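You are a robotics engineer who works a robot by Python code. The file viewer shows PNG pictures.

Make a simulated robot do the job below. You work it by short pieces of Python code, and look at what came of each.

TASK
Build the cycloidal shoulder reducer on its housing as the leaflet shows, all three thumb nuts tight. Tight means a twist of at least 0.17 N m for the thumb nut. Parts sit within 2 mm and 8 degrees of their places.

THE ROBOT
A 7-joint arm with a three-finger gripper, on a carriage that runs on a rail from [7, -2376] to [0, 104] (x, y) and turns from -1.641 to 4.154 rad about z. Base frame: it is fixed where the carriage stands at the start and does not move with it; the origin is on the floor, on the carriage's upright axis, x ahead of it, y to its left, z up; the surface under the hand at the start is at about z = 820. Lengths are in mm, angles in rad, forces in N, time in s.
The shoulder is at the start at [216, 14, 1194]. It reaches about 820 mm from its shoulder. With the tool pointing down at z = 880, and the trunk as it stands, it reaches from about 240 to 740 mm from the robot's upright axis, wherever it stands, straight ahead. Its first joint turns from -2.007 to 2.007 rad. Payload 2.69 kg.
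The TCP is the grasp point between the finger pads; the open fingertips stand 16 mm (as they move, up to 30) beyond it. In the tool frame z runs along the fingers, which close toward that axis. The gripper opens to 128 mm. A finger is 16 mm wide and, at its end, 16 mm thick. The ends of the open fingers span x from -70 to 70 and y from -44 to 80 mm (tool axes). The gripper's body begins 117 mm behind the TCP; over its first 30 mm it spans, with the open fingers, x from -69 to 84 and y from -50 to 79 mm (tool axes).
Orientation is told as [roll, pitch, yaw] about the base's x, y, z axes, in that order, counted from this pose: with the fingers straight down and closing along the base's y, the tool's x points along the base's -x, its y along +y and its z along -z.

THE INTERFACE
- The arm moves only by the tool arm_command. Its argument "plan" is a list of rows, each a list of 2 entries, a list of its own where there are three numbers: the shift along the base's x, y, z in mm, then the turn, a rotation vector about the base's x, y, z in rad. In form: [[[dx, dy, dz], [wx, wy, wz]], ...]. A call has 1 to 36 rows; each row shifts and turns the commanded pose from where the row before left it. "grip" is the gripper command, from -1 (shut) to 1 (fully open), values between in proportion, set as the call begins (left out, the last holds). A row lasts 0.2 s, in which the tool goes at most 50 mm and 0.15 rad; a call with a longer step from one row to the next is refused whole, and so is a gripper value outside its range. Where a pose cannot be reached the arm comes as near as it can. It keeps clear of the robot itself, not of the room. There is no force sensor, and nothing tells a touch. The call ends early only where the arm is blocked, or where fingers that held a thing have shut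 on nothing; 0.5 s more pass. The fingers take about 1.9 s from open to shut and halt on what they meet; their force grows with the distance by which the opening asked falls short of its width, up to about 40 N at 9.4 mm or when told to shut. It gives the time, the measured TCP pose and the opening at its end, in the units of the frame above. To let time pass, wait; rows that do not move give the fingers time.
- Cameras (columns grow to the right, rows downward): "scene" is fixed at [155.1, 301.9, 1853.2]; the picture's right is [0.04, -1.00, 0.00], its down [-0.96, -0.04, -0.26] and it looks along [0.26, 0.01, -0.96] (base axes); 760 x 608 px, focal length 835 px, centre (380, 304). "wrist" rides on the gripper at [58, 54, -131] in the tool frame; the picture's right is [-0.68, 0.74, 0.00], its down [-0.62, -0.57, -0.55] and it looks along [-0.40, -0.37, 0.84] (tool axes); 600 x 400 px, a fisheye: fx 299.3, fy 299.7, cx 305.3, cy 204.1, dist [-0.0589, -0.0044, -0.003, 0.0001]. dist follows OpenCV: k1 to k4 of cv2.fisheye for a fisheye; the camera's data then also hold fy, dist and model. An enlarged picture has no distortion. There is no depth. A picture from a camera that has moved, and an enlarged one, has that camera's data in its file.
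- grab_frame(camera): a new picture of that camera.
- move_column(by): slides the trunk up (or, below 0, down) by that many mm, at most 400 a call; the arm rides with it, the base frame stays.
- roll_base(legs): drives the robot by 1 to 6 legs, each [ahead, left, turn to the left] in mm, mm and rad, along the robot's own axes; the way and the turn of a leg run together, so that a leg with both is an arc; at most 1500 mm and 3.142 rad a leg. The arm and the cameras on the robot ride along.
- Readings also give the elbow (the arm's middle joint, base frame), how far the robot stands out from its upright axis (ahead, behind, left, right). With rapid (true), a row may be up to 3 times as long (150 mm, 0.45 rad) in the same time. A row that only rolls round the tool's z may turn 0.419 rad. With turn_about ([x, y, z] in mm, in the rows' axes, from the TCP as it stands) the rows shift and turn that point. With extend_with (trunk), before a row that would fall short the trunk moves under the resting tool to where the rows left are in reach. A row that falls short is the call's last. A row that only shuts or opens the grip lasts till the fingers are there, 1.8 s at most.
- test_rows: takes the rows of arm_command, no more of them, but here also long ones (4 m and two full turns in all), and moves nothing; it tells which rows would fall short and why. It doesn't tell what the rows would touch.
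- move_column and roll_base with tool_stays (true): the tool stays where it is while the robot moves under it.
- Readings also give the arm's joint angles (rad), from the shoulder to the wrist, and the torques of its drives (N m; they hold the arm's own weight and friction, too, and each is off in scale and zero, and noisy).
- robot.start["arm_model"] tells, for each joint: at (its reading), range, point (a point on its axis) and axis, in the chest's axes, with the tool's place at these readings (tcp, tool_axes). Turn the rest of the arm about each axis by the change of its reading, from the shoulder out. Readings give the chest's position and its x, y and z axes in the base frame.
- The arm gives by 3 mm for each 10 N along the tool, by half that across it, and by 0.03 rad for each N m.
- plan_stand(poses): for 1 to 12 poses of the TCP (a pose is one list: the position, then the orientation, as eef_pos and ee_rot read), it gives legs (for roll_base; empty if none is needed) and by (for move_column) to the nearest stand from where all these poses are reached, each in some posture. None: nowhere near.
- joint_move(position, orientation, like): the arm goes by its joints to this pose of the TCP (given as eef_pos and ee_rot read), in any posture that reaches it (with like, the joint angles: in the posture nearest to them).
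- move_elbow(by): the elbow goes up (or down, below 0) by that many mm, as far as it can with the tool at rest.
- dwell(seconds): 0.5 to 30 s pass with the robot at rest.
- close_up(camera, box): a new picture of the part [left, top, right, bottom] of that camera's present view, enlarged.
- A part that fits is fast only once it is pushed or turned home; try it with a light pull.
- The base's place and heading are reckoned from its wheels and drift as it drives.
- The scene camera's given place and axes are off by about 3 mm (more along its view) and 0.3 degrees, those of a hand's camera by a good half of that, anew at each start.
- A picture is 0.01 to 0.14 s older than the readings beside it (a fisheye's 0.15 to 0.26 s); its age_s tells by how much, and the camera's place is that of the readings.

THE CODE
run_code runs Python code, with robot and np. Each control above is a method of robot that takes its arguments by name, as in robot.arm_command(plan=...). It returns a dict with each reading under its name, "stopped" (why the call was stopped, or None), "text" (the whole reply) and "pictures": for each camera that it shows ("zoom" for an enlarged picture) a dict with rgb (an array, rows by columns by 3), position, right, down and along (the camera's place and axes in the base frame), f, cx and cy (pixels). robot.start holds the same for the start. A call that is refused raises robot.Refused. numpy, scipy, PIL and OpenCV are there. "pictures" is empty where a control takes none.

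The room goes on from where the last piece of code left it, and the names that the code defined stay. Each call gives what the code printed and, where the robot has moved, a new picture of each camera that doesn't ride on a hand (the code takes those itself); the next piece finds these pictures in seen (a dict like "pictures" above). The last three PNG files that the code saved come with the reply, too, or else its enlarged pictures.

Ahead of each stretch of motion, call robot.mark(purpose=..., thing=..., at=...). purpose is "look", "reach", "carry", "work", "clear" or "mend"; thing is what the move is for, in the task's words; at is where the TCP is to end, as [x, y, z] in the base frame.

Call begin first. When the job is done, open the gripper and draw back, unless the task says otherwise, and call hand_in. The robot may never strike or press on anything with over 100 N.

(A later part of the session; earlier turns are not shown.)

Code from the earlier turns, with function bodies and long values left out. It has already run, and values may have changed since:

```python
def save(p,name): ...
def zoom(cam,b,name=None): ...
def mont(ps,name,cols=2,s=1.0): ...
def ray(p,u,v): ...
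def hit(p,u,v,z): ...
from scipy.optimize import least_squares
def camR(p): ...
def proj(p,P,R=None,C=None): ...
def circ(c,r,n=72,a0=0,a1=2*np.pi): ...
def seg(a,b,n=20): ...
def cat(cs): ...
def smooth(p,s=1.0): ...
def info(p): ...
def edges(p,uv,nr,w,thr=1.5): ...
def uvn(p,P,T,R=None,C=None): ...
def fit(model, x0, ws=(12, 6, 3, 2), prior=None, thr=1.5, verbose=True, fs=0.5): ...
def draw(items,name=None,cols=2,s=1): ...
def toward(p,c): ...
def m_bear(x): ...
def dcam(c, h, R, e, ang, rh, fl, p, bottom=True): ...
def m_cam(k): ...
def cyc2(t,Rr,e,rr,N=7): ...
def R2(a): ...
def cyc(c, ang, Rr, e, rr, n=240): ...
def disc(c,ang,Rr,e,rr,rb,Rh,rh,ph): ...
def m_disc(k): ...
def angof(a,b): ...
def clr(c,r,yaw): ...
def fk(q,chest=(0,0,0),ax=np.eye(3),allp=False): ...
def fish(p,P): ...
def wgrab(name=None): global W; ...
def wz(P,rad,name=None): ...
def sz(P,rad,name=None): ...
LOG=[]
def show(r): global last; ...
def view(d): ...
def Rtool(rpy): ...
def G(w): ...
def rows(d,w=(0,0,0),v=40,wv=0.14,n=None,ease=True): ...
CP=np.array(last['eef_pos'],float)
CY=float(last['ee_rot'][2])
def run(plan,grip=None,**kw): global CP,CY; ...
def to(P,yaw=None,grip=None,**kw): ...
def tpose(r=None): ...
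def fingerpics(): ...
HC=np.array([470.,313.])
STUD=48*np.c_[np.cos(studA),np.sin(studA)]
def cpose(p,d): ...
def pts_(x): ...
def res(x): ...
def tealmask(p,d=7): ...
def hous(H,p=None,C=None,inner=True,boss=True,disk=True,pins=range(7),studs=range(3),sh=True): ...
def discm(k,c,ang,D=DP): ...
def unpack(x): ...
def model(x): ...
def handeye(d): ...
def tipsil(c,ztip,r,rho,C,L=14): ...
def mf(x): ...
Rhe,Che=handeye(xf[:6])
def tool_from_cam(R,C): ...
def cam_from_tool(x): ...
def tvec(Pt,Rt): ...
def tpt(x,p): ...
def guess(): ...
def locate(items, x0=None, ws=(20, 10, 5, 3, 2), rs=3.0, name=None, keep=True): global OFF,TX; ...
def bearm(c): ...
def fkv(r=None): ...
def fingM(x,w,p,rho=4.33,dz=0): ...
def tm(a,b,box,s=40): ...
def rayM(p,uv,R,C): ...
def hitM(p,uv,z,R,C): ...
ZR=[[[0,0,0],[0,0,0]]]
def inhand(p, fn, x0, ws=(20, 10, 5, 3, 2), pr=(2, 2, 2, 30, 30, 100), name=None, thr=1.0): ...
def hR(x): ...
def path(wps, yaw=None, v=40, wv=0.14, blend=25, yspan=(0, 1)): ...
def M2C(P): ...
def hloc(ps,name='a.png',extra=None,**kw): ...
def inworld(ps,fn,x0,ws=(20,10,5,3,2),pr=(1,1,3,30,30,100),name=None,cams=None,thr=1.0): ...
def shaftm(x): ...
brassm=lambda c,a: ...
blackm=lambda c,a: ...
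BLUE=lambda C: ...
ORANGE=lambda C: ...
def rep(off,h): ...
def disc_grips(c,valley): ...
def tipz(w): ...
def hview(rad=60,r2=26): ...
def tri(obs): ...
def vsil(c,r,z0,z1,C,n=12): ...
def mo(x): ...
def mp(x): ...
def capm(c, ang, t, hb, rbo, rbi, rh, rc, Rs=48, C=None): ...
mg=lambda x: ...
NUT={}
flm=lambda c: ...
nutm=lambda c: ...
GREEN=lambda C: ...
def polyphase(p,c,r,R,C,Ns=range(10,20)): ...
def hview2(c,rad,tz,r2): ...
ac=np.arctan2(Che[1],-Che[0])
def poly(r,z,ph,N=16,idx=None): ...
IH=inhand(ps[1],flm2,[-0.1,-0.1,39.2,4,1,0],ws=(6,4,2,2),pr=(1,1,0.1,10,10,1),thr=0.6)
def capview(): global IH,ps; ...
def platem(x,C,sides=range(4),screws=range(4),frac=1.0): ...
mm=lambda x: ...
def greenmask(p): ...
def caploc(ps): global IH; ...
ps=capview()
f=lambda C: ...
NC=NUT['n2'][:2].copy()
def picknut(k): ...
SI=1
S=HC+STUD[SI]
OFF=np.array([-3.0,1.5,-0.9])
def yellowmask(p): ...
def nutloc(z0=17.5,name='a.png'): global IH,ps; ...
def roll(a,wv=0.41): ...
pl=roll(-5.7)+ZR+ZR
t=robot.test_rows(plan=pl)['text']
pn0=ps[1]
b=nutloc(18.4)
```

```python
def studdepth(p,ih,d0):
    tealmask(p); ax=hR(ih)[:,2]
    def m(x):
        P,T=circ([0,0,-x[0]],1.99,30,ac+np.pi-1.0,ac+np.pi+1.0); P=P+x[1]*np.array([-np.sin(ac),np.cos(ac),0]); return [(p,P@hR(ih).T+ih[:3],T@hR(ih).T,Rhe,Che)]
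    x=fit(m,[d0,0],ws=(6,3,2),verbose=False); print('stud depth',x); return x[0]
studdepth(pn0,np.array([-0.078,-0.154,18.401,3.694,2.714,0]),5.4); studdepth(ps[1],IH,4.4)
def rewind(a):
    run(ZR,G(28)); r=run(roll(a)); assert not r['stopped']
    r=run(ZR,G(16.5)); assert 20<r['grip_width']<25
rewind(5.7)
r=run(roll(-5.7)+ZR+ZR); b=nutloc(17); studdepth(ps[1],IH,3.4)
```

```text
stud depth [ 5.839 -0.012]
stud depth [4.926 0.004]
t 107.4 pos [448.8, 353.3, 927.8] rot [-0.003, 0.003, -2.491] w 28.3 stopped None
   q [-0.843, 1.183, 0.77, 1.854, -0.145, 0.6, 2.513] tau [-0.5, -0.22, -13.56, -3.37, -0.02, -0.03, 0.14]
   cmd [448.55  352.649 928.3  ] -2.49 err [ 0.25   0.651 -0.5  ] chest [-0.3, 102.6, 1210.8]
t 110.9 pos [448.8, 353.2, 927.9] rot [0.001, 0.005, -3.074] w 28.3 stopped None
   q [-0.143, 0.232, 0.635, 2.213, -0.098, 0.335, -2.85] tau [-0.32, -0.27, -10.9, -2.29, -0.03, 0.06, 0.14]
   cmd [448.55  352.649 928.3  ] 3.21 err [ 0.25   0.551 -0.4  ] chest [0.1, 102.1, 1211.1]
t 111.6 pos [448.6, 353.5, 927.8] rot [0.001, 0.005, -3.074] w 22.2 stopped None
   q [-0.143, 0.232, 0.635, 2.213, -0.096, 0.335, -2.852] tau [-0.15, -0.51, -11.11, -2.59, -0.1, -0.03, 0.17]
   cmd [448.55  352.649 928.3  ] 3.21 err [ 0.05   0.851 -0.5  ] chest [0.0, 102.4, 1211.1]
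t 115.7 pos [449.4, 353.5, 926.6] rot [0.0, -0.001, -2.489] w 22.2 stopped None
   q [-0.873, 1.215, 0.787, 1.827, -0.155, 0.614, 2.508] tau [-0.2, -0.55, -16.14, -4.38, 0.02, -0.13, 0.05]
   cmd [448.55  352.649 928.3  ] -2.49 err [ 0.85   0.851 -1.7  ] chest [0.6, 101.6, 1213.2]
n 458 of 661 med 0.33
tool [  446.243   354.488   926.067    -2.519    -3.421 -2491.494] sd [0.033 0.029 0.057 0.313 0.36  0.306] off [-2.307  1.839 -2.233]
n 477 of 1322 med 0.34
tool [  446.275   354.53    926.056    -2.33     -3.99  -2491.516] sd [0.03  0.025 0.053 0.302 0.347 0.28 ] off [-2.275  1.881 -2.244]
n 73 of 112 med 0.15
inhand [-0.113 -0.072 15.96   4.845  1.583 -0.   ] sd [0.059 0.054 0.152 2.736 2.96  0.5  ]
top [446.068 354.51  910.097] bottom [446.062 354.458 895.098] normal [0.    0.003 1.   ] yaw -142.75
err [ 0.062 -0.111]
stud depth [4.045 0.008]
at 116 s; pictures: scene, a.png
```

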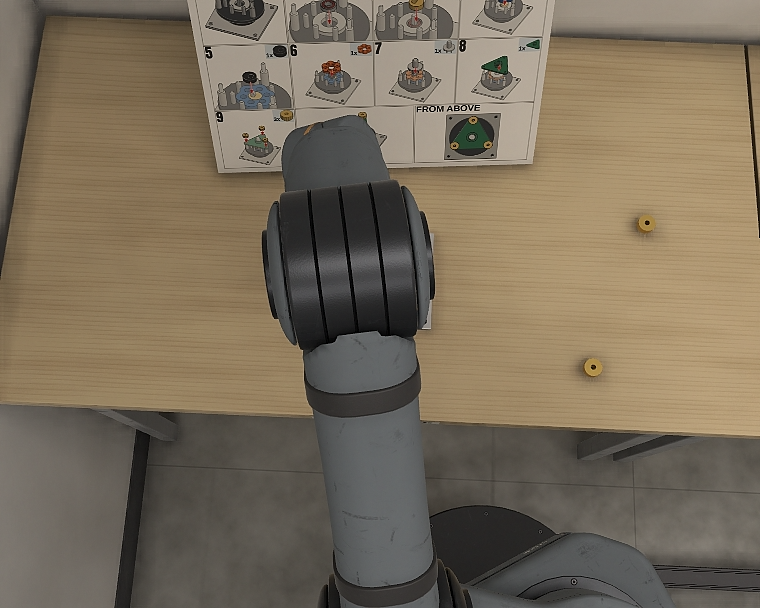

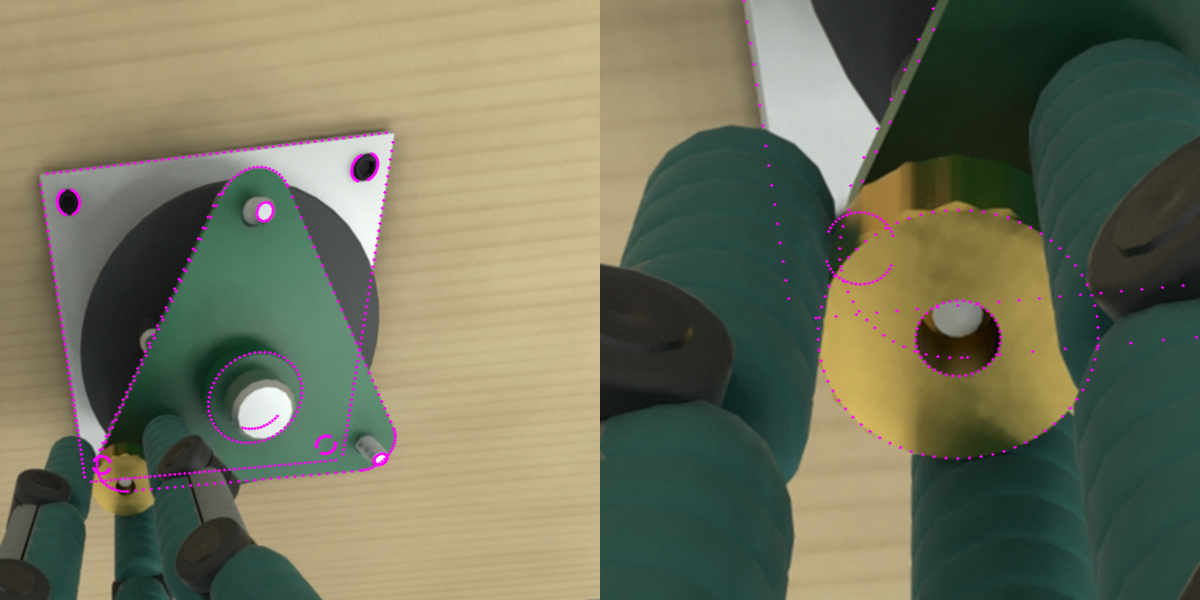

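```python
def screw(a,dz=0.0):
    m=abs(a)-0.28; k=int(np.ceil(m/0.41))
    return [[[0.,0.,dz*0.6],[0.,0.,-0.14]]]+[[[0.,0.,0.],[0.,0.,-m/k]]]*k+[[[0.,0.,dz*0.4],[0.,0.,-0.14]]]
rewind(5.7)
r=run(screw(5.7,-1.0)+ZR+ZR); b=nutloc(17); studdepth(ps[1],IH,3.2)
```

```text
t 117.5 pos [448.7, 353.7, 927.9] rot [0.0, -0.003, -2.489] w 28.0 stopped None
   q [-0.873, 1.215, 0.787, 1.827, -0.157, 0.616, 2.51] tau [0.4, -1.37, -13.35, -3.82, -0.1, 0.03, 0.14]
   cmd [448.55  352.649 928.3  ] -2.49 err [ 0.15   1.051 -0.4  ] chest [0.2, 101.5, 1213.2]
t 120.8 pos [449.0, 353.7, 927.8] rot [0.004, 0.003, -3.064] w 28.0 stopped None
   q [-0.126, 0.204, 0.637, 2.217, -0.101, 0.33, -2.841] tau [-0.21, 0.02, -11.27, -2.27, 0.0, 0.02, 0.15]
   cmd [448.55  352.649 928.3  ] 3.21 err [ 0.45   1.051 -0.5  ] chest [-0.6, 101.4, 1210.1]
t 121.6 pos [449.1, 353.7, 927.7] rot [-0.001, 0.003, -3.074] w 22.0 stopped None
   q [-0.122, 0.204, 0.637, 2.22, -0.082, 0.325, -2.852] tau [0.01, -0.59, -10.78, -2.69, -0.06, 0.24, 0.13]
   cmd [448.55  352.649 928.3  ] 3.21 err [ 0.55   1.051 -0.6  ] chest [-0.6, 101.4, 1210.1]
t 125.9 pos [449.1, 353.1, 926.2] rot [-0.004, -0.001, -2.485] w 22.0 stopped None
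   q [-0.841, 1.18, 0.775, 1.854, -0.147, 0.597, 2.508] tau [-0.05, -0.29, -15.97, -4.4, -0.02, -0.1, 0.09]
   cmd [448.55  352.649 927.3  ] -2.49 err [ 0.55   0.451 -1.1  ] chest [-0.3, 101.6, 1210.6]
n 459 of 661 med 0.32
tool [  446.259   354.359   925.506    -4.646    -2.267 -2487.734] sd [0.033 0.029 0.058 0.32  0.361 0.312] off [-2.291  1.71  -1.794]
n 476 of 1322 med 0.31
tool [  446.297   354.408   925.491    -4.415    -2.781 -2487.856] sd [0.028 0.022 0.051 0.302 0.327 0.282] off [-2.253  1.759 -1.809]
n 71 of 112 med 0.13
inhand [-0.076 -0.21  16.539  6.179  2.618  0.   ] sd [0.06  0.055 0.155 2.711 2.925 0.5  ]
top [446.028 354.558 908.953] bottom [446.042 354.536 893.953] normal [-0.001  0.001  1.   ] yaw -142.54
err [ 0.042 -0.033]
stud depth [ 3.12  -0.015]
at 126 s; pictures: scene, a.png
```

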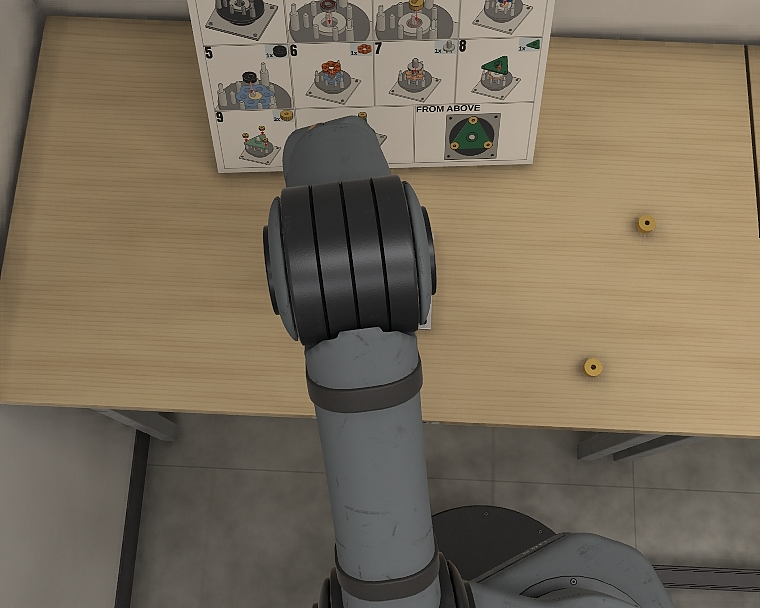

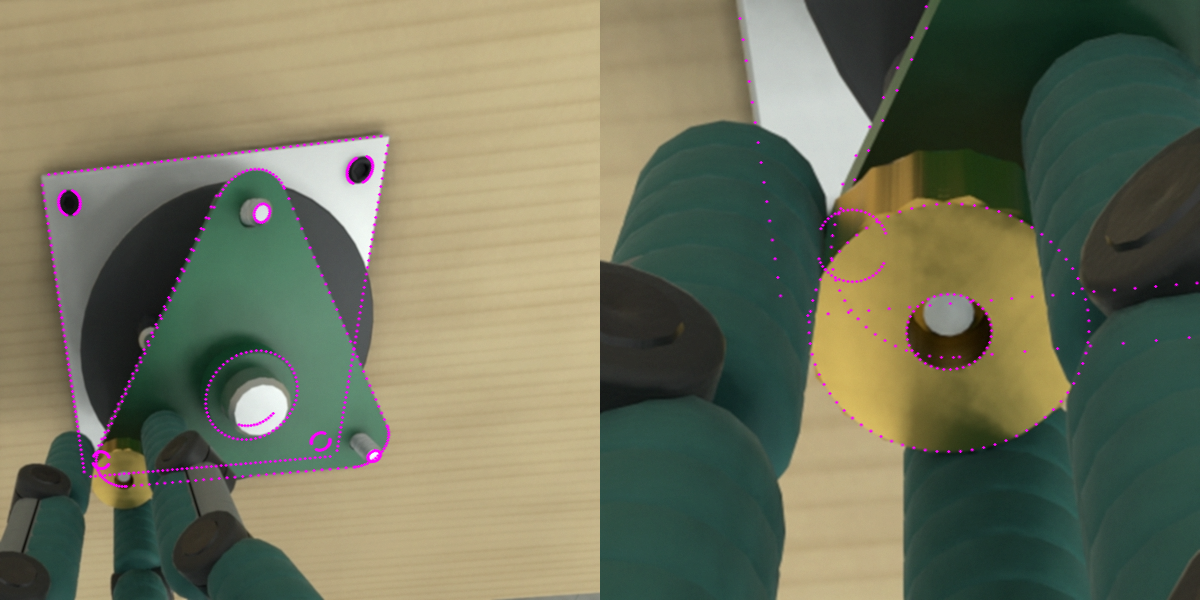

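```python
rewind(5.0)
def nutpic():
    wgrab(); return zoom('wrist',[285,145,335,195])
pics=[nutpic()]; tot=17.1
for i in range(9):
    r=run(roll(-0.5)+ZR); tot+=0.5; pics.append(nutpic())
    print('>>',round(tot,2),'tau7',r['joint torques'][6],'lag',round((r['ee_rot'][2]-CY+np.pi)%(2*np.pi)-np.pi,4))
    if r['joint torques'][6]>0.24 or r['stopped']: break
mont([pics[0],pics[-2],pics[-1]],'b.png',3)
```

```text
t 127.4 pos [449.1, 353.0, 926.5] rot [-0.004, -0.001, -2.483] w 28.3 stopped None
   q [-0.84, 1.18, 0.775, 1.854, -0.147, 0.599, 2.508] tau [-0.3, -0.38, -13.14, -3.45, -0.01, -0.05, 0.12]
   cmd [448.55  352.649 927.3  ] -2.49 err [ 0.55   0.351 -0.8  ] chest [-0.7, 102.1, 1210.9]
t 130.5 pos [449.2, 352.7, 926.5] rot [-0.002, 0.004, 2.516] w 28.3 stopped None
   q [-0.225, 0.358, 0.648, 2.196, -0.094, 0.34, -2.204] tau [0.41, -0.73, -11.39, -2.14, 0.03, 0.02, 0.08]
   cmd [448.55  352.649 927.3  ] 2.51 err [ 0.65   0.051 -0.8  ] chest [-0.6, 102.1, 1210.5]
t 131.2 pos [448.9, 353.2, 926.4] rot [-0.002, 0.004, 2.518] w 22.6 stopped None
   q [-0.227, 0.358, 0.648, 2.196, -0.093, 0.34, -2.208] tau [0.73, -0.2, -11.09, -2.55, -0.14, -0.02, 0.11]
   cmd [448.55  352.649 927.3  ] 2.51 err [ 0.35   0.551 -0.9  ] chest [-0.8, 102.2, 1210.5]
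t 132.2 pos [449.0, 353.2, 926.3] rot [0.0, 0.004, 2.013] w 22.6 stopped None
   q [-0.326, 0.503, 0.656, 2.162, -0.105, 0.372, -1.754] tau [-0.18, -0.21, -10.86, -2.78, -0.04, 0.16, 0.17]
   cmd [448.55  352.649 927.3  ] 2.01 err [ 0.45   0.551 -1.   ] chest [0.5, 102.4, 1210.0]
>> 17.6 tau7 0.17 lag 0.003
t 133.2 pos [449.0, 353.2, 926.2] rot [-0.001, 0.004, 1.508] w 22.6 stopped None
   q [-0.389, 0.593, 0.667, 2.135, -0.112, 0.394, -1.279] tau [0.04, -0.41, -11.46, -2.66, 0.1, 0.04, 0.07]
   cmd [448.55  352.649 927.3  ] 1.51 err [ 0.45   0.551 -1.1  ] chest [0.6, 102.3, 1210.0]
>> 18.1 tau7 0.07 lag -0.002
t 134.1 pos [449.0, 353.2, 926.1] rot [-0.002, 0.002, 1.013] w 22.6 stopped None
   q [-0.45, 0.677, 0.677, 2.105, -0.117, 0.419, -0.815] tau [-0.22, -0.52, -11.51, -2.77, 0.02, 0.11, 0.19]
   cmd [448.55  352.649 927.3  ] 1.01 err [ 0.45   0.551 -1.2  ] chest [0.6, 102.2, 1210.0]
>> 18.6 tau7 0.19 lag 0.003
t 135.1 pos [449.1, 353.2, 926.1] rot [-0.001, 0.004, 0.518] w 22.6 stopped None
   q [-0.508, 0.756, 0.688, 2.073, -0.12, 0.445, -0.353] tau [-0.1, -0.31, -11.58, -3.06, 0.13, 0.24, 0.33]
   cmd [448.55  352.649 927.3  ] 0.51 err [ 0.55   0.551 -1.2  ] chest [0.6, 102.3, 1210.0]
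>> 19.1 tau7 0.33 lag 0.008
at 135 s; pictures: scene, b.png
```

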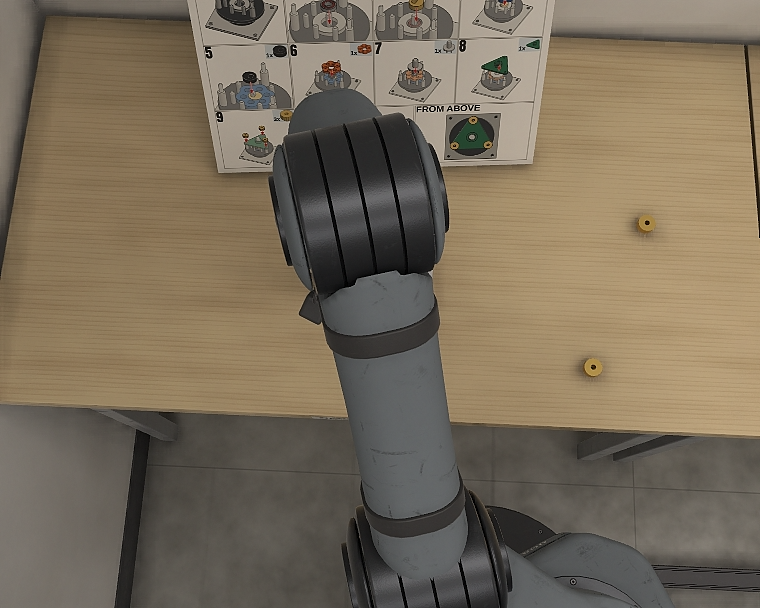

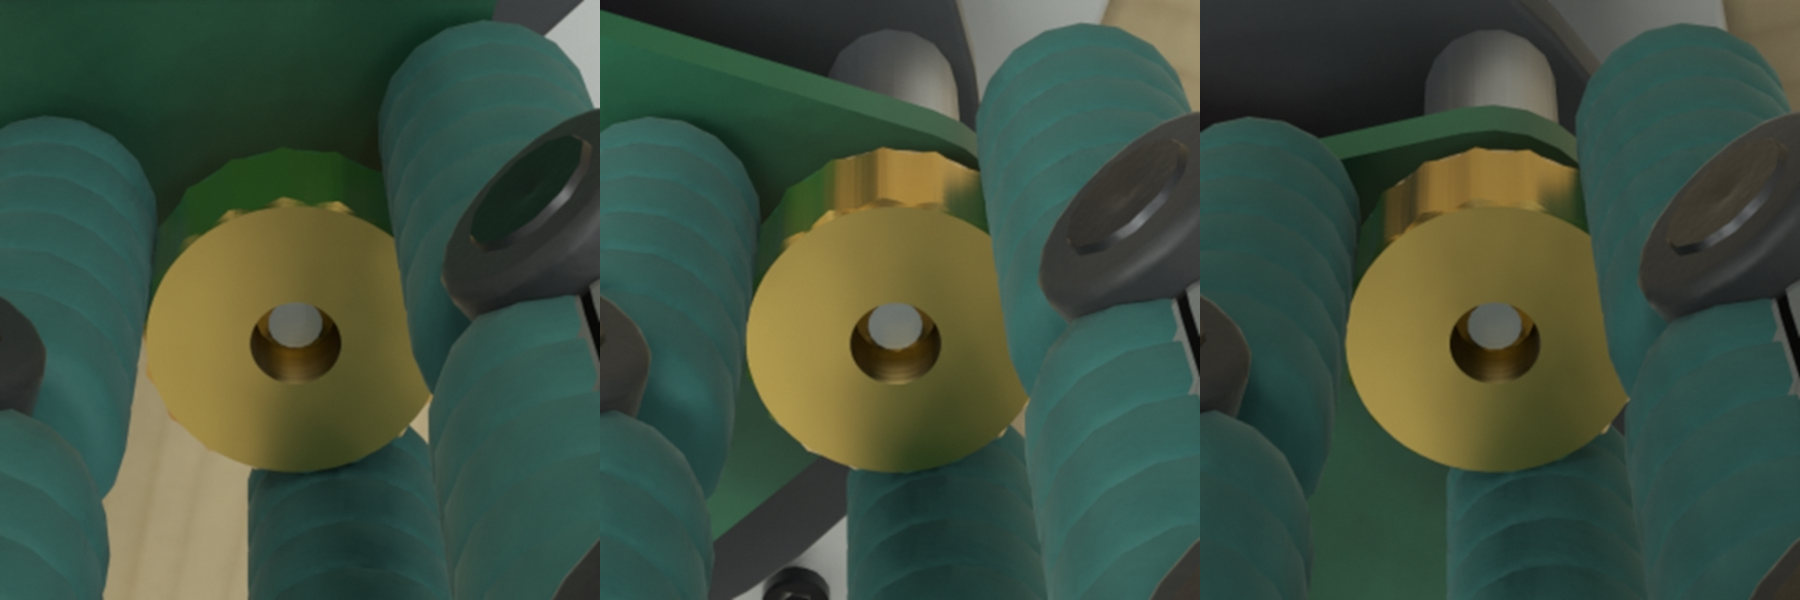

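```python
T7=np.mean([l['joint torques'][6] for l in LOG[:-4]]); print('idle',T7,np.std([l['joint torques'][6] for l in LOG[:-4]]))
def snug(step=0.14,goal=0.34,nmax=4):
    global tot
    for i in range(nmax):
        r=run([[[0,0,0],[0,0,-step]]]+ZR+ZR); tot+=step; pics.append(nutpic())
        print('>>',round(tot,2),'net tau7',round(r['joint torques'][6]-T7,2),'lag',round((r['ee_rot'][2]-CY+np.pi)%(2*np.pi)-np.pi,4))
        if r['joint torques'][6]-T7>goal or r['stopped']: break
snug(nmax=2)
mont(pics[-3:],'b.png',3)
```

```text
idle 0.10941176470588235 0.03038393310622343
t 135.8 pos [449.1, 353.2, 926.0] rot [0.0, 0.003, 0.372] w 22.1 stopped None
   q [-0.524, 0.778, 0.691, 2.063, -0.119, 0.45, -0.215] tau [-0.02, -0.6, -11.88, -2.97, -0.09, 0.22, 0.23]
   cmd [448.55  352.649 927.3  ] 0.37 err [ 0.55   0.551 -1.3  ] chest [0.6, 102.3, 1210.0]
>> 19.24 net tau7 0.12 lag 0.002
t 136.5 pos [449.1, 353.2, 926.0] rot [-0.001, 0.004, 0.237] w 22.1 stopped None
   q [-0.538, 0.799, 0.695, 2.054, -0.119, 0.457, -0.091] tau [-0.03, -0.21, -12.52, -2.84, 0.25, 0.03, 0.26]
   cmd [448.55  352.649 927.3  ] 0.23 err [ 0.55   0.551 -1.3  ] chest [0.6, 102.2, 1210.0]
>> 19.38 net tau7 0.15 lag 0.007
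at 137 s; pictures: scene, b.png
```

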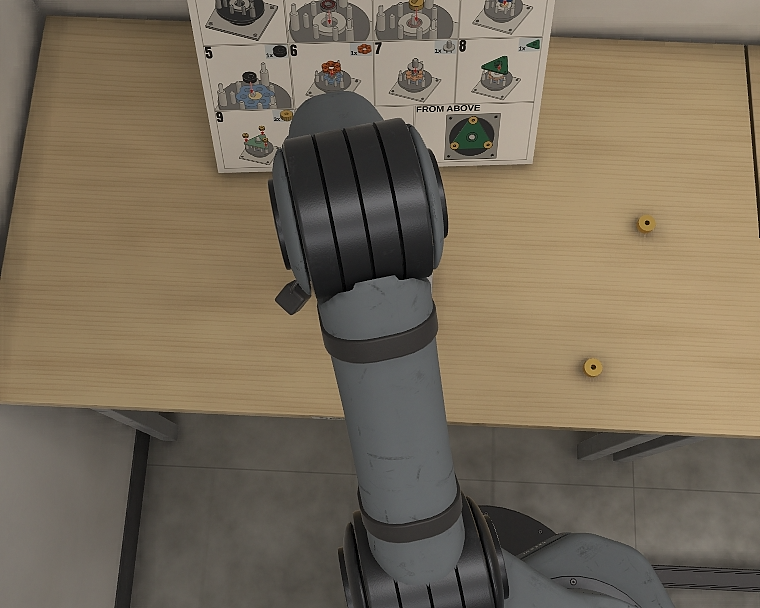

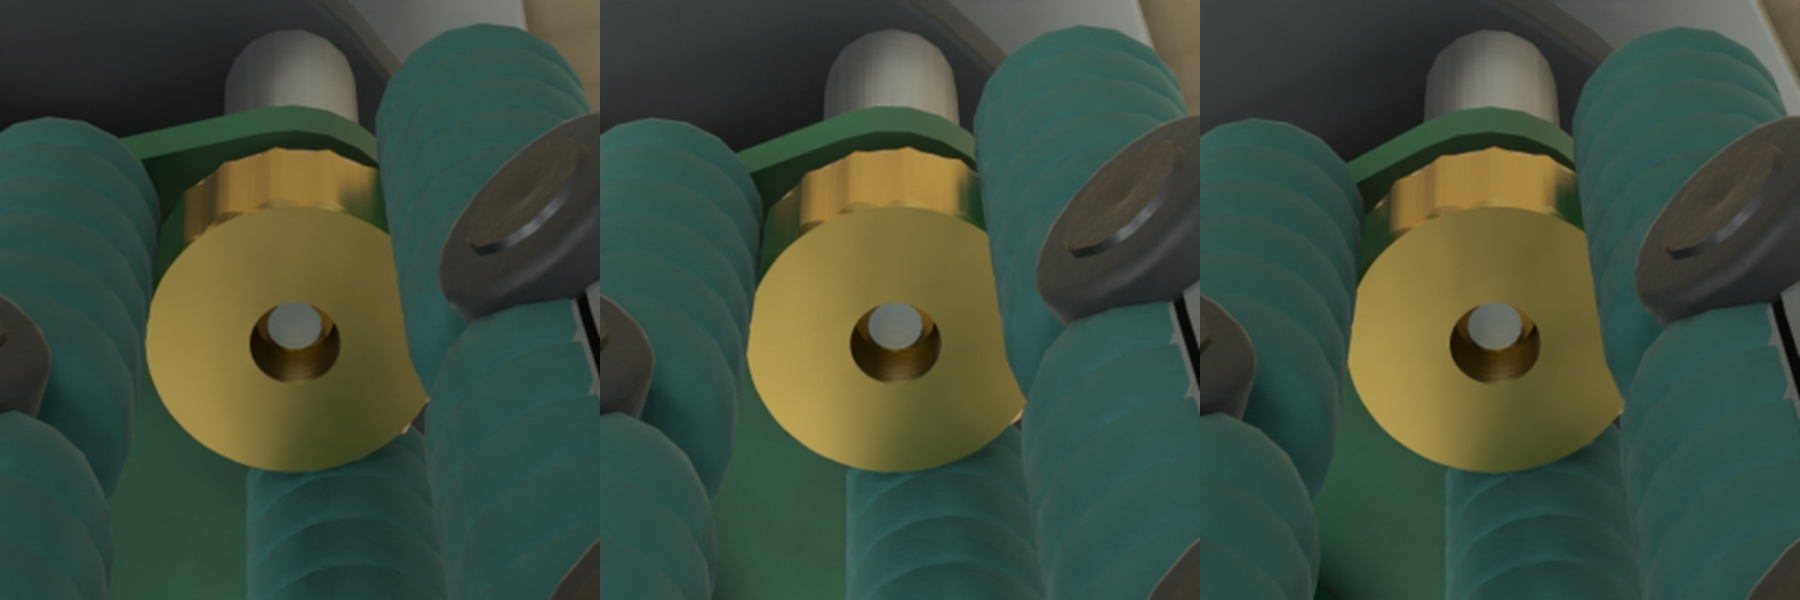

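```python
r=run(ZR,-1); pics.append(nutpic())
snug(nmax=3,goal=0.36)
mont(pics[-4:],'b.png',2)
def knurl(p,ih,Ns=(16,18,20)):
    # phase of the ridges on the nut's lower silhouette, in the hand
    Rm=hR(ih); R=Rhe@Rm; C=Rm.T@(Che-ih[:3]); a=np.linspace(ac-0.8,ac+0.6,200); 
    P,T=circ([0,0,-10.3],11.2,240,ac-0.62,ac+0.8); q=dict(p); q.pop('_mask',None); uv,nr=uvn(q,P,T,R,C); e,ok=edges(q,uv,nr,7,0.8)
    Q=np.array([hitM(q,v,-10.3,R,C) for v in e[ok]]); a=np.unwrap(np.arctan2(Q[:,1],Q[:,0])); rr=np.hypot(Q[:,0],Q[:,1]); out=[]
    for N in Ns:
        u=a-a.mean(); A=np.c_[np.ones_like(a),u,u*u,np.cos(N*a),np.sin(N*a)]
        s=least_squares(lambda k:A@k-rr,np.r_[11.2,np.zeros(4)],loss='cauchy',f_scale=0.1).x; out.append((N,round(float(np.hypot(s[3],s[4])),3),round(float(np.arctan2(s[4],s[3])/N),3)))
    return out
ih=inhand(pics[-1],nutm([0,0,0]),[0,0,16.8,4,1,0],ws=(16,8,4,2),pr=(0.3,0.3,2,8,8,1))
for p in pics: print(knurl(p,ih))
```

```text
t 137.1 pos [449.1, 353.3, 926.0] rot [-0.001, 0.004, 0.239] w 22.1 stopped None
   q [-0.538, 0.799, 0.695, 2.054, -0.119, 0.457, -0.091] tau [0.48, -0.94, -11.72, -3.13, 0.05, 0.21, 0.07]
   cmd [448.55  352.649 927.3  ] 0.23 err [ 0.55   0.651 -1.3  ] chest [0.6, 102.3, 1210.0]
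t 137.8 pos [449.1, 353.2, 926.0] rot [-0.002, 0.004, 0.107] w 22.1 stopped None
   q [-0.552, 0.819, 0.698, 2.047, -0.119, 0.464, 0.033] tau [0.33, -0.44, -12.5, -3.08, 0.41, 0.1, 0.36]
   cmd [448.55  352.649 927.3  ] 0.09 err [ 0.55   0.551 -1.3  ] chest [0.6, 102.2, 1210.0]
>> 19.52 net tau7 0.25 lag 0.017
t 138.5 pos [449.1, 353.2, 926.0] rot [-0.003, 0.003, -0.032] w 22.1 stopped None
   q [-0.602, 0.883, 0.712, 2.018, -0.124, 0.482, 0.15] tau [0.62, 0.05, -12.43, -2.91, 0.44, 0.37, 0.41]
   cmd [448.55  352.649 927.3  ] -0.05 err [ 0.55   0.551 -1.3  ] chest [0.4, 102.6, 1211.2]
>> 19.66 net tau7 0.3 lag 0.018
t 139.2 pos [449.1, 353.2, 926.0] rot [-0.002, 0.004, -0.173] w 22.1 stopped None
   q [-0.616, 0.901, 0.716, 2.009, -0.124, 0.487, 0.284] tau [-0.06, 0.13, -12.4, -2.75, 0.42, 0.32, 0.65]
   cmd [448.55  352.649 927.3  ] -0.19 err [ 0.55   0.551 -1.3  ] chest [0.2, 102.7, 1211.1]
>> 19.8 net tau7 0.54 lag 0.017
n 70 of 112 med 0.15
inhand [ 0.033 -0.042 16.222  3.772  2.929  0.   ] sd [0.059 0.054 0.153 2.66  2.94  0.5  ]
[(16, 0.097, 0.118), (18, 0.101, 0.035), (20, 0.058, -0.019)]
[(16, 0.092, 0.115), (18, 0.097, 0.035), (20, 0.055, -0.018)]
[(16, 0.094, 0.116), (18, 0.099, 0.033), (20, 0.055, -0.022)]
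[(16, 0.096, 0.117), (18, 0.097, 0.035), (20, 0.054, -0.021)]
[(16, 0.095, 0.172), (18, 0.099, 0.078), (20, 0.064, 0.01)]
[(16, 0.082, -0.071), (18, 0.105, -0.137), (20, 0.062, 0.133)]
[(16, 0.086, 0.029), (18, 0.106, -0.043), (20, 0.056, -0.095)]
[(16, 0.088, 0.034), (18, 0.107, -0.038), (20, 0.055, -0.09)]
[(16, 0.089, 0.035), (18, 0.109, -0.037), (20, 0.055, -0.088)]
[(16, 0.09, 0.052), (18, 0.108, -0.023), (20, 0.053, -0.074)]
[(16, 0.096, 0.092), (18, 0.102, 0.016), (20, 0.051, -0.028)]
at 139 s; pictures: scene, b.png
```

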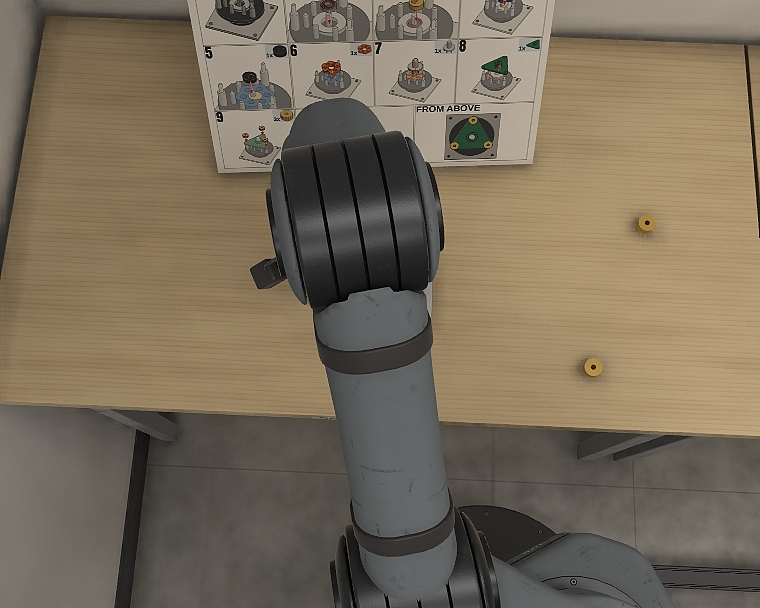

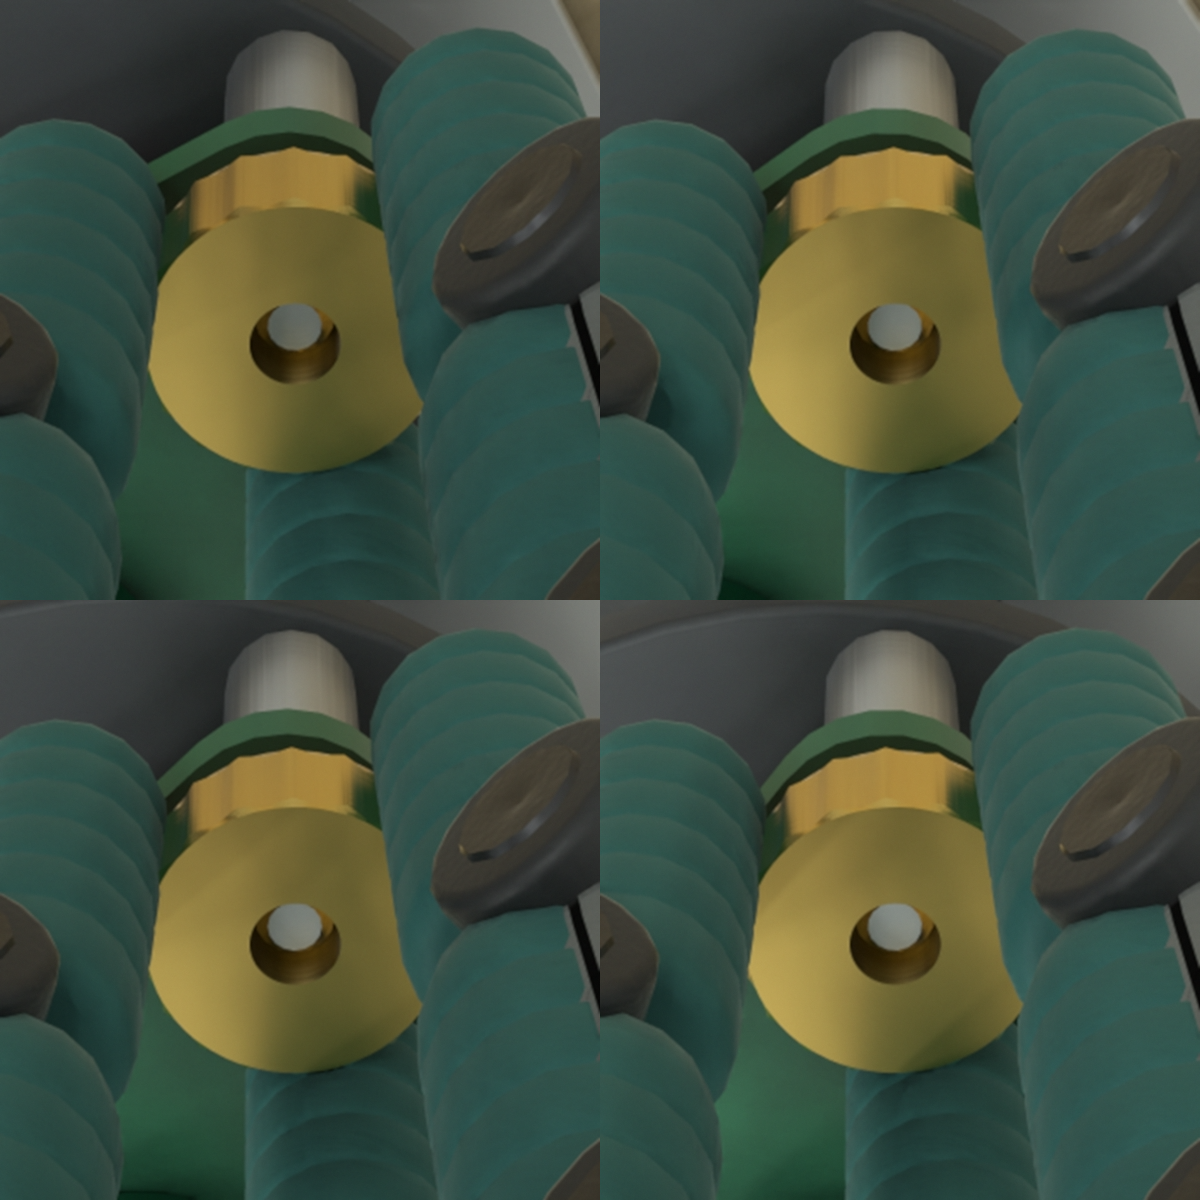

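```python
def gonut(k,yaw,others=()):
    global OFF,NC
    robot.mark(purpose='clear',thing='thumb nut',at=[float(CP[0]),float(CP[1]),955])
    r=run(ZR,G(29)); r=run(rows([0,0,8],n=1)+rows([0,0,22],n=2))
    OFF=np.array([-3.6,0.9,-1.2]); NC=NUT[k][:2].copy()
    robot.mark(purpose='reach',thing='thumb nut',at=[float(v) for v in M2C([*NC,852.5])])
    u=(NC-S)/np.linalg.norm(NC-S)
    pl=path([M2C([*(S+u*15),970]),M2C([*(NC-u*45),945]),M2C([*NC,905]),M2C([*NC,870])],yaw=yaw,blend=35,wv=0.148)+ZR+ZR
    t=robot.test_rows(plan=pl+rows([0,0,-18],n=1))['text']; print(t); assert 'every row' in t
    r=run(pl,G(32))
    V=view({q:(M2C(NUT[q][:3]-[0,0,4]),24) for q in (k,*others)})
    x=locate([(V[q],lambda C,q=q:nutm(NUT[q][:3])) for q in (k,*others)],name='a.png'); print(tpt(x,[0,0,27]),NC)
FREE=[0,2]
gonut('n1',1.0,['n3'])
sh7=sz([474,312,890],65,'b.png')
inworld(sz([*(S+[4,-1]),905],18),nutm([0,0,0]),[*S,909,0,0,0],ws=(8,4,2),pr=(0.02,0.02,3,1,1,1))
```

```text
t 139.8 pos [449.0, 353.1, 926.0] rot [-0.003, 0.002, -0.181] w 28.9 stopped None
   q [-0.616, 0.902, 0.716, 2.009, -0.124, 0.487, 0.293] tau [-0.2, -0.58, -12.31, -3.31, -0.08, 0.12, 0.16]
   cmd [448.55  352.649 927.3  ] -0.19 err [ 0.45   0.451 -1.3  ] chest [0.2, 102.7, 1211.1]
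t 140.8 pos [449.7, 352.3, 956.1] rot [-0.003, 0.001, -0.181] w 28.9 stopped None
   q [-0.602, 0.885, 0.623, 2.016, -0.15, 0.586, 0.271] tau [0.55, -0.99, -11.51, -3.6, -0.14, 0.16, 0.11]
   cmd [448.55  352.649 957.3  ] -0.19 err [ 1.15  -0.349 -1.2  ] chest [-0.1, 102.6, 1211.1]
every row is in reach
t 144.2 pos [561.5, -28.9, 869.9] rot [0.005, 0.0, 1.002] w 32.0 stopped None
   q [0.309, 0.709, 1.004, 1.618, -0.155, 0.609, -1.656] tau [-0.06, -0.2, -15.11, -3.06, -0.02, 0.01, 0.17]
   cmd [562.155 -29.385 871.2  ] 1.0 err [-0.655  0.485 -1.3  ] chest [-0.5, 101.8, 1210.3]
n 112 of 224 med 0.13
tool [ 558.671  -28.051  870.388    3.047   -0.161 1000.   ] sd [0.04  0.028 0.089 0.73  0.728 0.75 ] off [-3.484  1.333 -0.812]
[558.604 -28.003 843.388] [558.555 -28.485]
n 112 of 112 med 0.15
inworld [445.999 354.571 909.44    0.067  -0.085  -0.   ] sd [0.01  0.005 0.037 0.497 0.491 0.5  ]
at 144 s; pictures: scene, a.png, b.png
```

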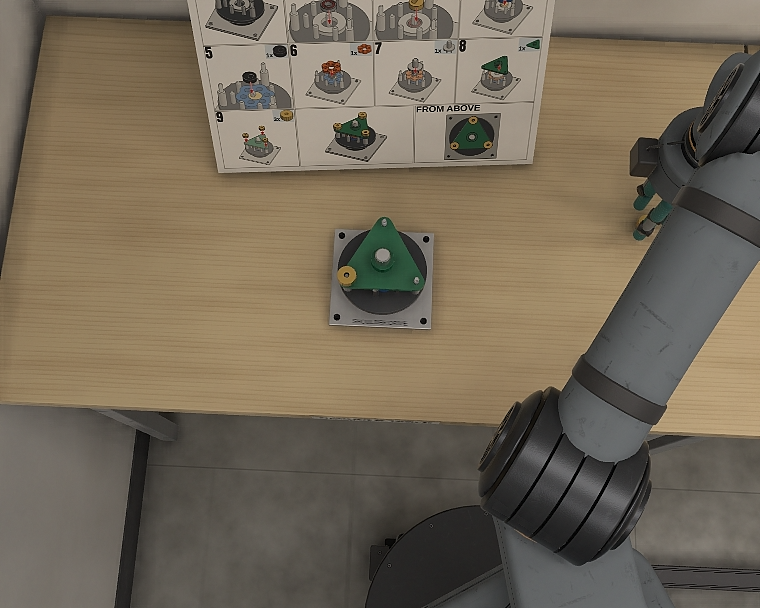

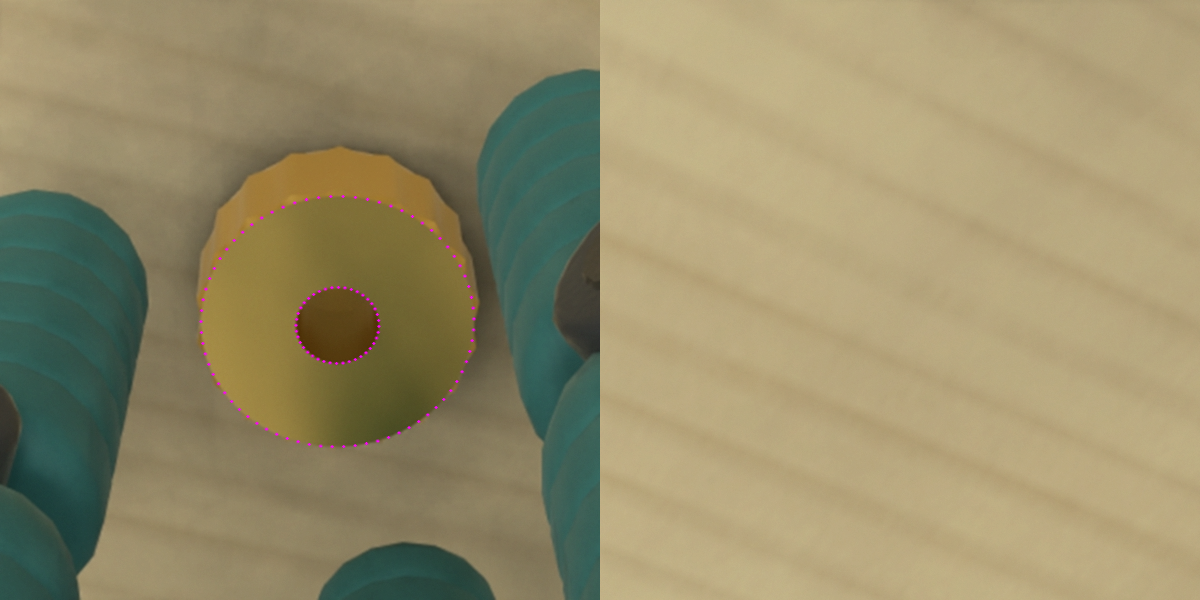

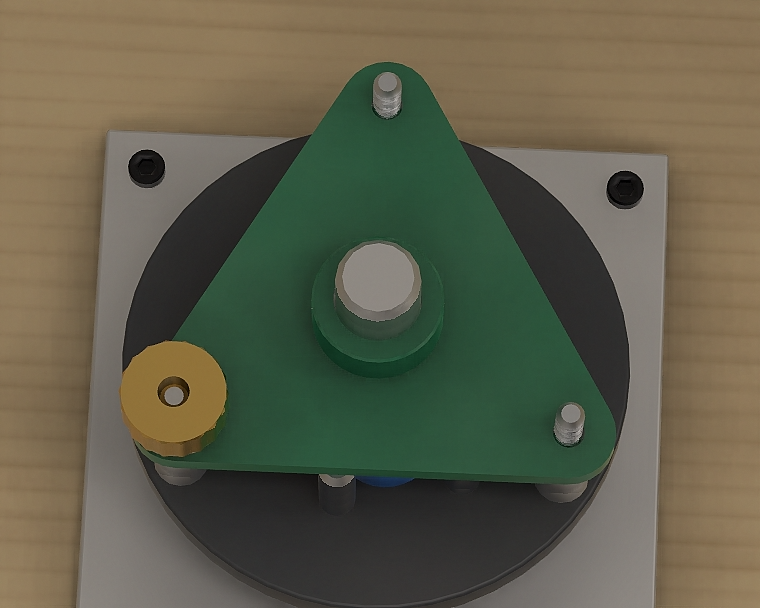

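```python
def carrynut(si,yaw):
    global SI,S,OFF
    SI=si; S=HC+STUD[SI]; OFF=np.array([-2.7,1.7,-1.0]); u=(NC-S)/np.linalg.norm(NC-S)
    robot.mark(purpose='carry',thing='thumb nut',at=[float(v) for v in M2C([*S,929])])
    pl=path([CP+[*(-5*u),90],M2C([*(S+u*90),968]),M2C([*S,968]),M2C([*S,942])],yaw=yaw,yspan=(0.06,0.95),v=36,wv=0.148)+ZR+ZR
    t=robot.test_rows(plan=pl+rows([0,0,-14],n=1))['text']; print(t); assert 'every row' in t
    run(pl)
picknut('n1'); carrynut(0,2.95); b=nutloc()
```

```text
t 145.2 pos [561.9, -29.2, 852.5] rot [0.005, 0.0, 1.002] w 32.0 stopped None
   q [0.314, 0.705, 1.056, 1.597, -0.145, 0.574, -1.646] tau [-0.5, -0.16, -15.21, -3.0, -0.05, 0.04, 0.1]
   cmd [562.106 -29.866 853.312] 1.0 err [-0.206  0.666 -0.812] chest [-0.3, 101.6, 1210.3]
t 146.3 pos [561.7, -28.9, 853.0] rot [0.003, 0.0, 1.002] w 22.2 stopped None
   q [0.312, 0.705, 1.054, 1.599, -0.145, 0.572, -1.646] tau [-0.39, -0.24, -15.17, -3.03, 0.03, 0.05, 0.15]
   cmd [562.106 -29.866 853.312] 1.0 err [-0.406  0.966 -0.312] chest [-0.5, 101.7, 1210.3]
every row is in reach
t 150.2 pos [521.4, 310.9, 940.7] rot [-0.003, -0.003, 2.955] w 22.2 stopped None
   q [-0.051, 0.3, 0.691, 1.96, -0.136, 0.569, -2.836] tau [0.33, -0.35, -12.67, -3.58, -0.15, 0.13, 0.15]
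   cmd [520.7 311.3 943. ] 2.95 err [ 0.7 -0.4 -2.3] chest [-0.2, 101.5, 1211.9]
n 341 of 637 med 0.34
tool [ 517.944  312.302  940.552   -3.938   -5.774 2950.472] sd [0.054 0.039 0.069 0.349 0.392 0.379] off [-2.756  1.002 -2.448]
n 373 of 1274 med 0.36
tool [ 518.16   312.306  940.628   -3.713   -6.991 2950.555] sd [0.04  0.032 0.053 0.327 0.319 0.284] off [-2.54   1.006 -2.372]
n 71 of 112 med 0.14
inhand [-0.081 -0.126 17.04   5.297  5.655 -0.   ] sd [0.063 0.057 0.161 2.773 3.023 0.5  ]
top [517.999 312.53  923.589] bottom [517.975 312.511 908.589] normal [0.002 0.001 1.   ] yaw 169.05
err [-0.025 -0.489]
at 150 s; pictures: scene, a.png
```

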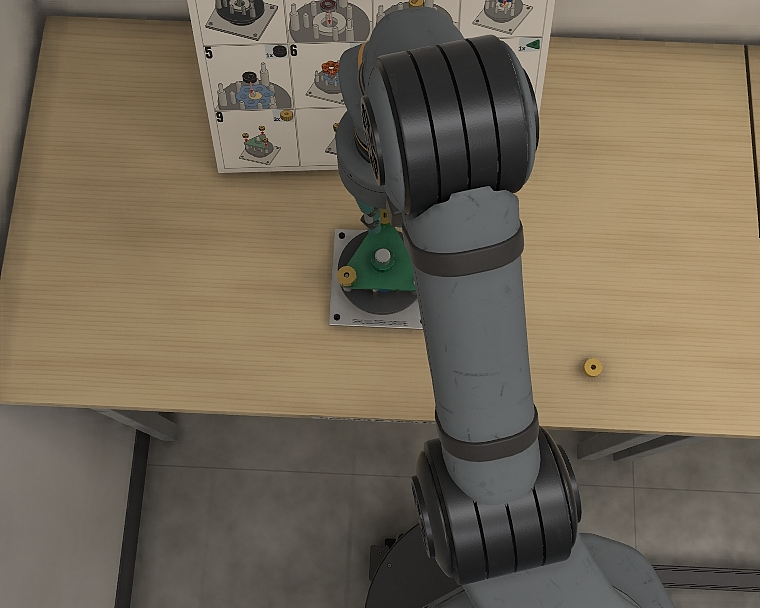

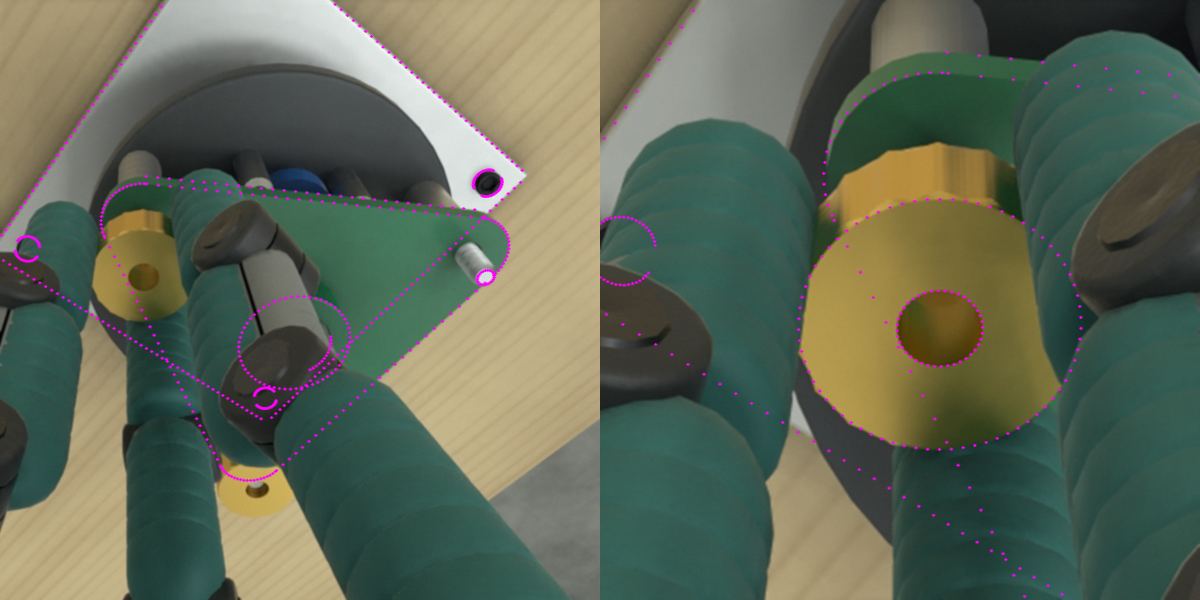

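```python
def seatnut():
    global b
    d=S-b[:2]; z0=b[2]; t0=last['joint torques'][2]
    r=run(rows([d[0]*0.9,d[1]*0.9,-1.3],n=1)+rows([0,0,902.5-z0+1.3],n=2)+ZR)
    assert r['joint torques'][2]-t0<1.5,'met something early'
    r=run(rows([0,0,-7.3],n=3)+ZR+ZR); b=nutloc(IH[2]); return studdepth(ps[1],IH,5.8)
dd=seatnut(); assert abs(dd-5.84)<0.5
robot.mark(purpose='work',thing='thumb nut',at=[float(v) for v in CP])
r=run(screw(4.85)+ZR+ZR); b=nutloc(IH[2]); studdepth(ps[1],IH,5.1)
```

```text
t 151.3 pos [522.9, 310.4, 935.5] rot [-0.003, -0.003, 2.953] w 22.2 stopped None
   q [-0.051, 0.302, 0.709, 1.96, -0.131, 0.55, -2.831] tau [-0.21, -0.49, -12.67, -3.08, -0.09, 0.02, 0.14]
   cmd [520.723 311.74  936.911] 2.95 err [ 2.177 -1.34  -1.411] chest [-0.1, 101.3, 1211.8]
t 152.4 pos [522.3, 311.7, 928.9] rot [-0.003, -0.003, 2.955] w 22.2 stopped None
   q [-0.051, 0.302, 0.724, 1.96, -0.126, 0.532, -2.826] tau [0.0, -0.34, -12.07, -2.76, -0.13, -0.12, 0.19]
   cmd [520.723 311.74  929.611] 2.95 err [ 1.577 -0.04  -0.711] chest [-0.4, 101.3, 1211.9]
n 296 of 637 med 0.34
tool [ 517.946  312.815  928.984   -4.479   -4.731 2950.851] sd [0.059 0.04  0.07  0.359 0.445 0.418] off [-2.777  1.075 -0.627]
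n 326 of 1274 med 0.35
tool [ 518.128  312.792  929.197   -4.906   -5.358 2951.176] sd [0.05  0.037 0.048 0.321 0.426 0.312] off [-2.595  1.052 -0.414]
n 72 of 112 med 0.19
inhand [-0.103 -0.072 17.114  4.369  4.84  -0.   ] sd [0.063 0.056 0.162 2.777 3.023 0.5  ]
top [517.966 312.983 912.085] bottom [517.96  312.992 897.085] normal [ 0.    -0.001  1.   ] yaw 169.09
err [-0.04  -0.008]
stud depth [ 5.88  -0.007]
t 155.7 pos [520.5, 311.7, 928.7] rot [-0.004, 0.001, -1.901] w 22.2 stopped None
   q [-0.613, 1.04, 0.846, 1.656, -0.192, 0.745, 1.799] tau [0.46, -0.2, -13.0, -2.93, -0.14, 0.13, 0.09]
   cmd [520.723 311.74  929.611] -1.9 err [-0.223 -0.04  -0.911] chest [-0.3, 101.3, 1211.8]
n 255 of 637 med 0.36
tool [  518.93    312.87    929.16     -7.224    -0.264 -1903.05 ] sd [0.061 0.051 0.07  0.494 0.4   0.393] off [-1.792  1.13  -0.45 ]
n 258 of 1274 med 0.36
tool [  518.93    312.87    929.16     -7.224    -0.26  -1903.054] sd [0.06  0.043 0.07  0.49  0.351 0.359] off [-1.792  1.129 -0.451]
n 74 of 112 med 0.18
inhand [-0.108 -0.116 17.344  5.132  2.436  0.   ] sd [0.06  0.056 0.158 2.716 2.946 0.5  ]
top [518.666 312.842 911.817] bottom [518.647 312.883 896.817] normal [ 0.001 -0.003  1.   ] yaw -109.04
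err [ 0.647 -0.117]
stud depth [5.135 0.003]
at 156 s; pictures: scene, a.png
```

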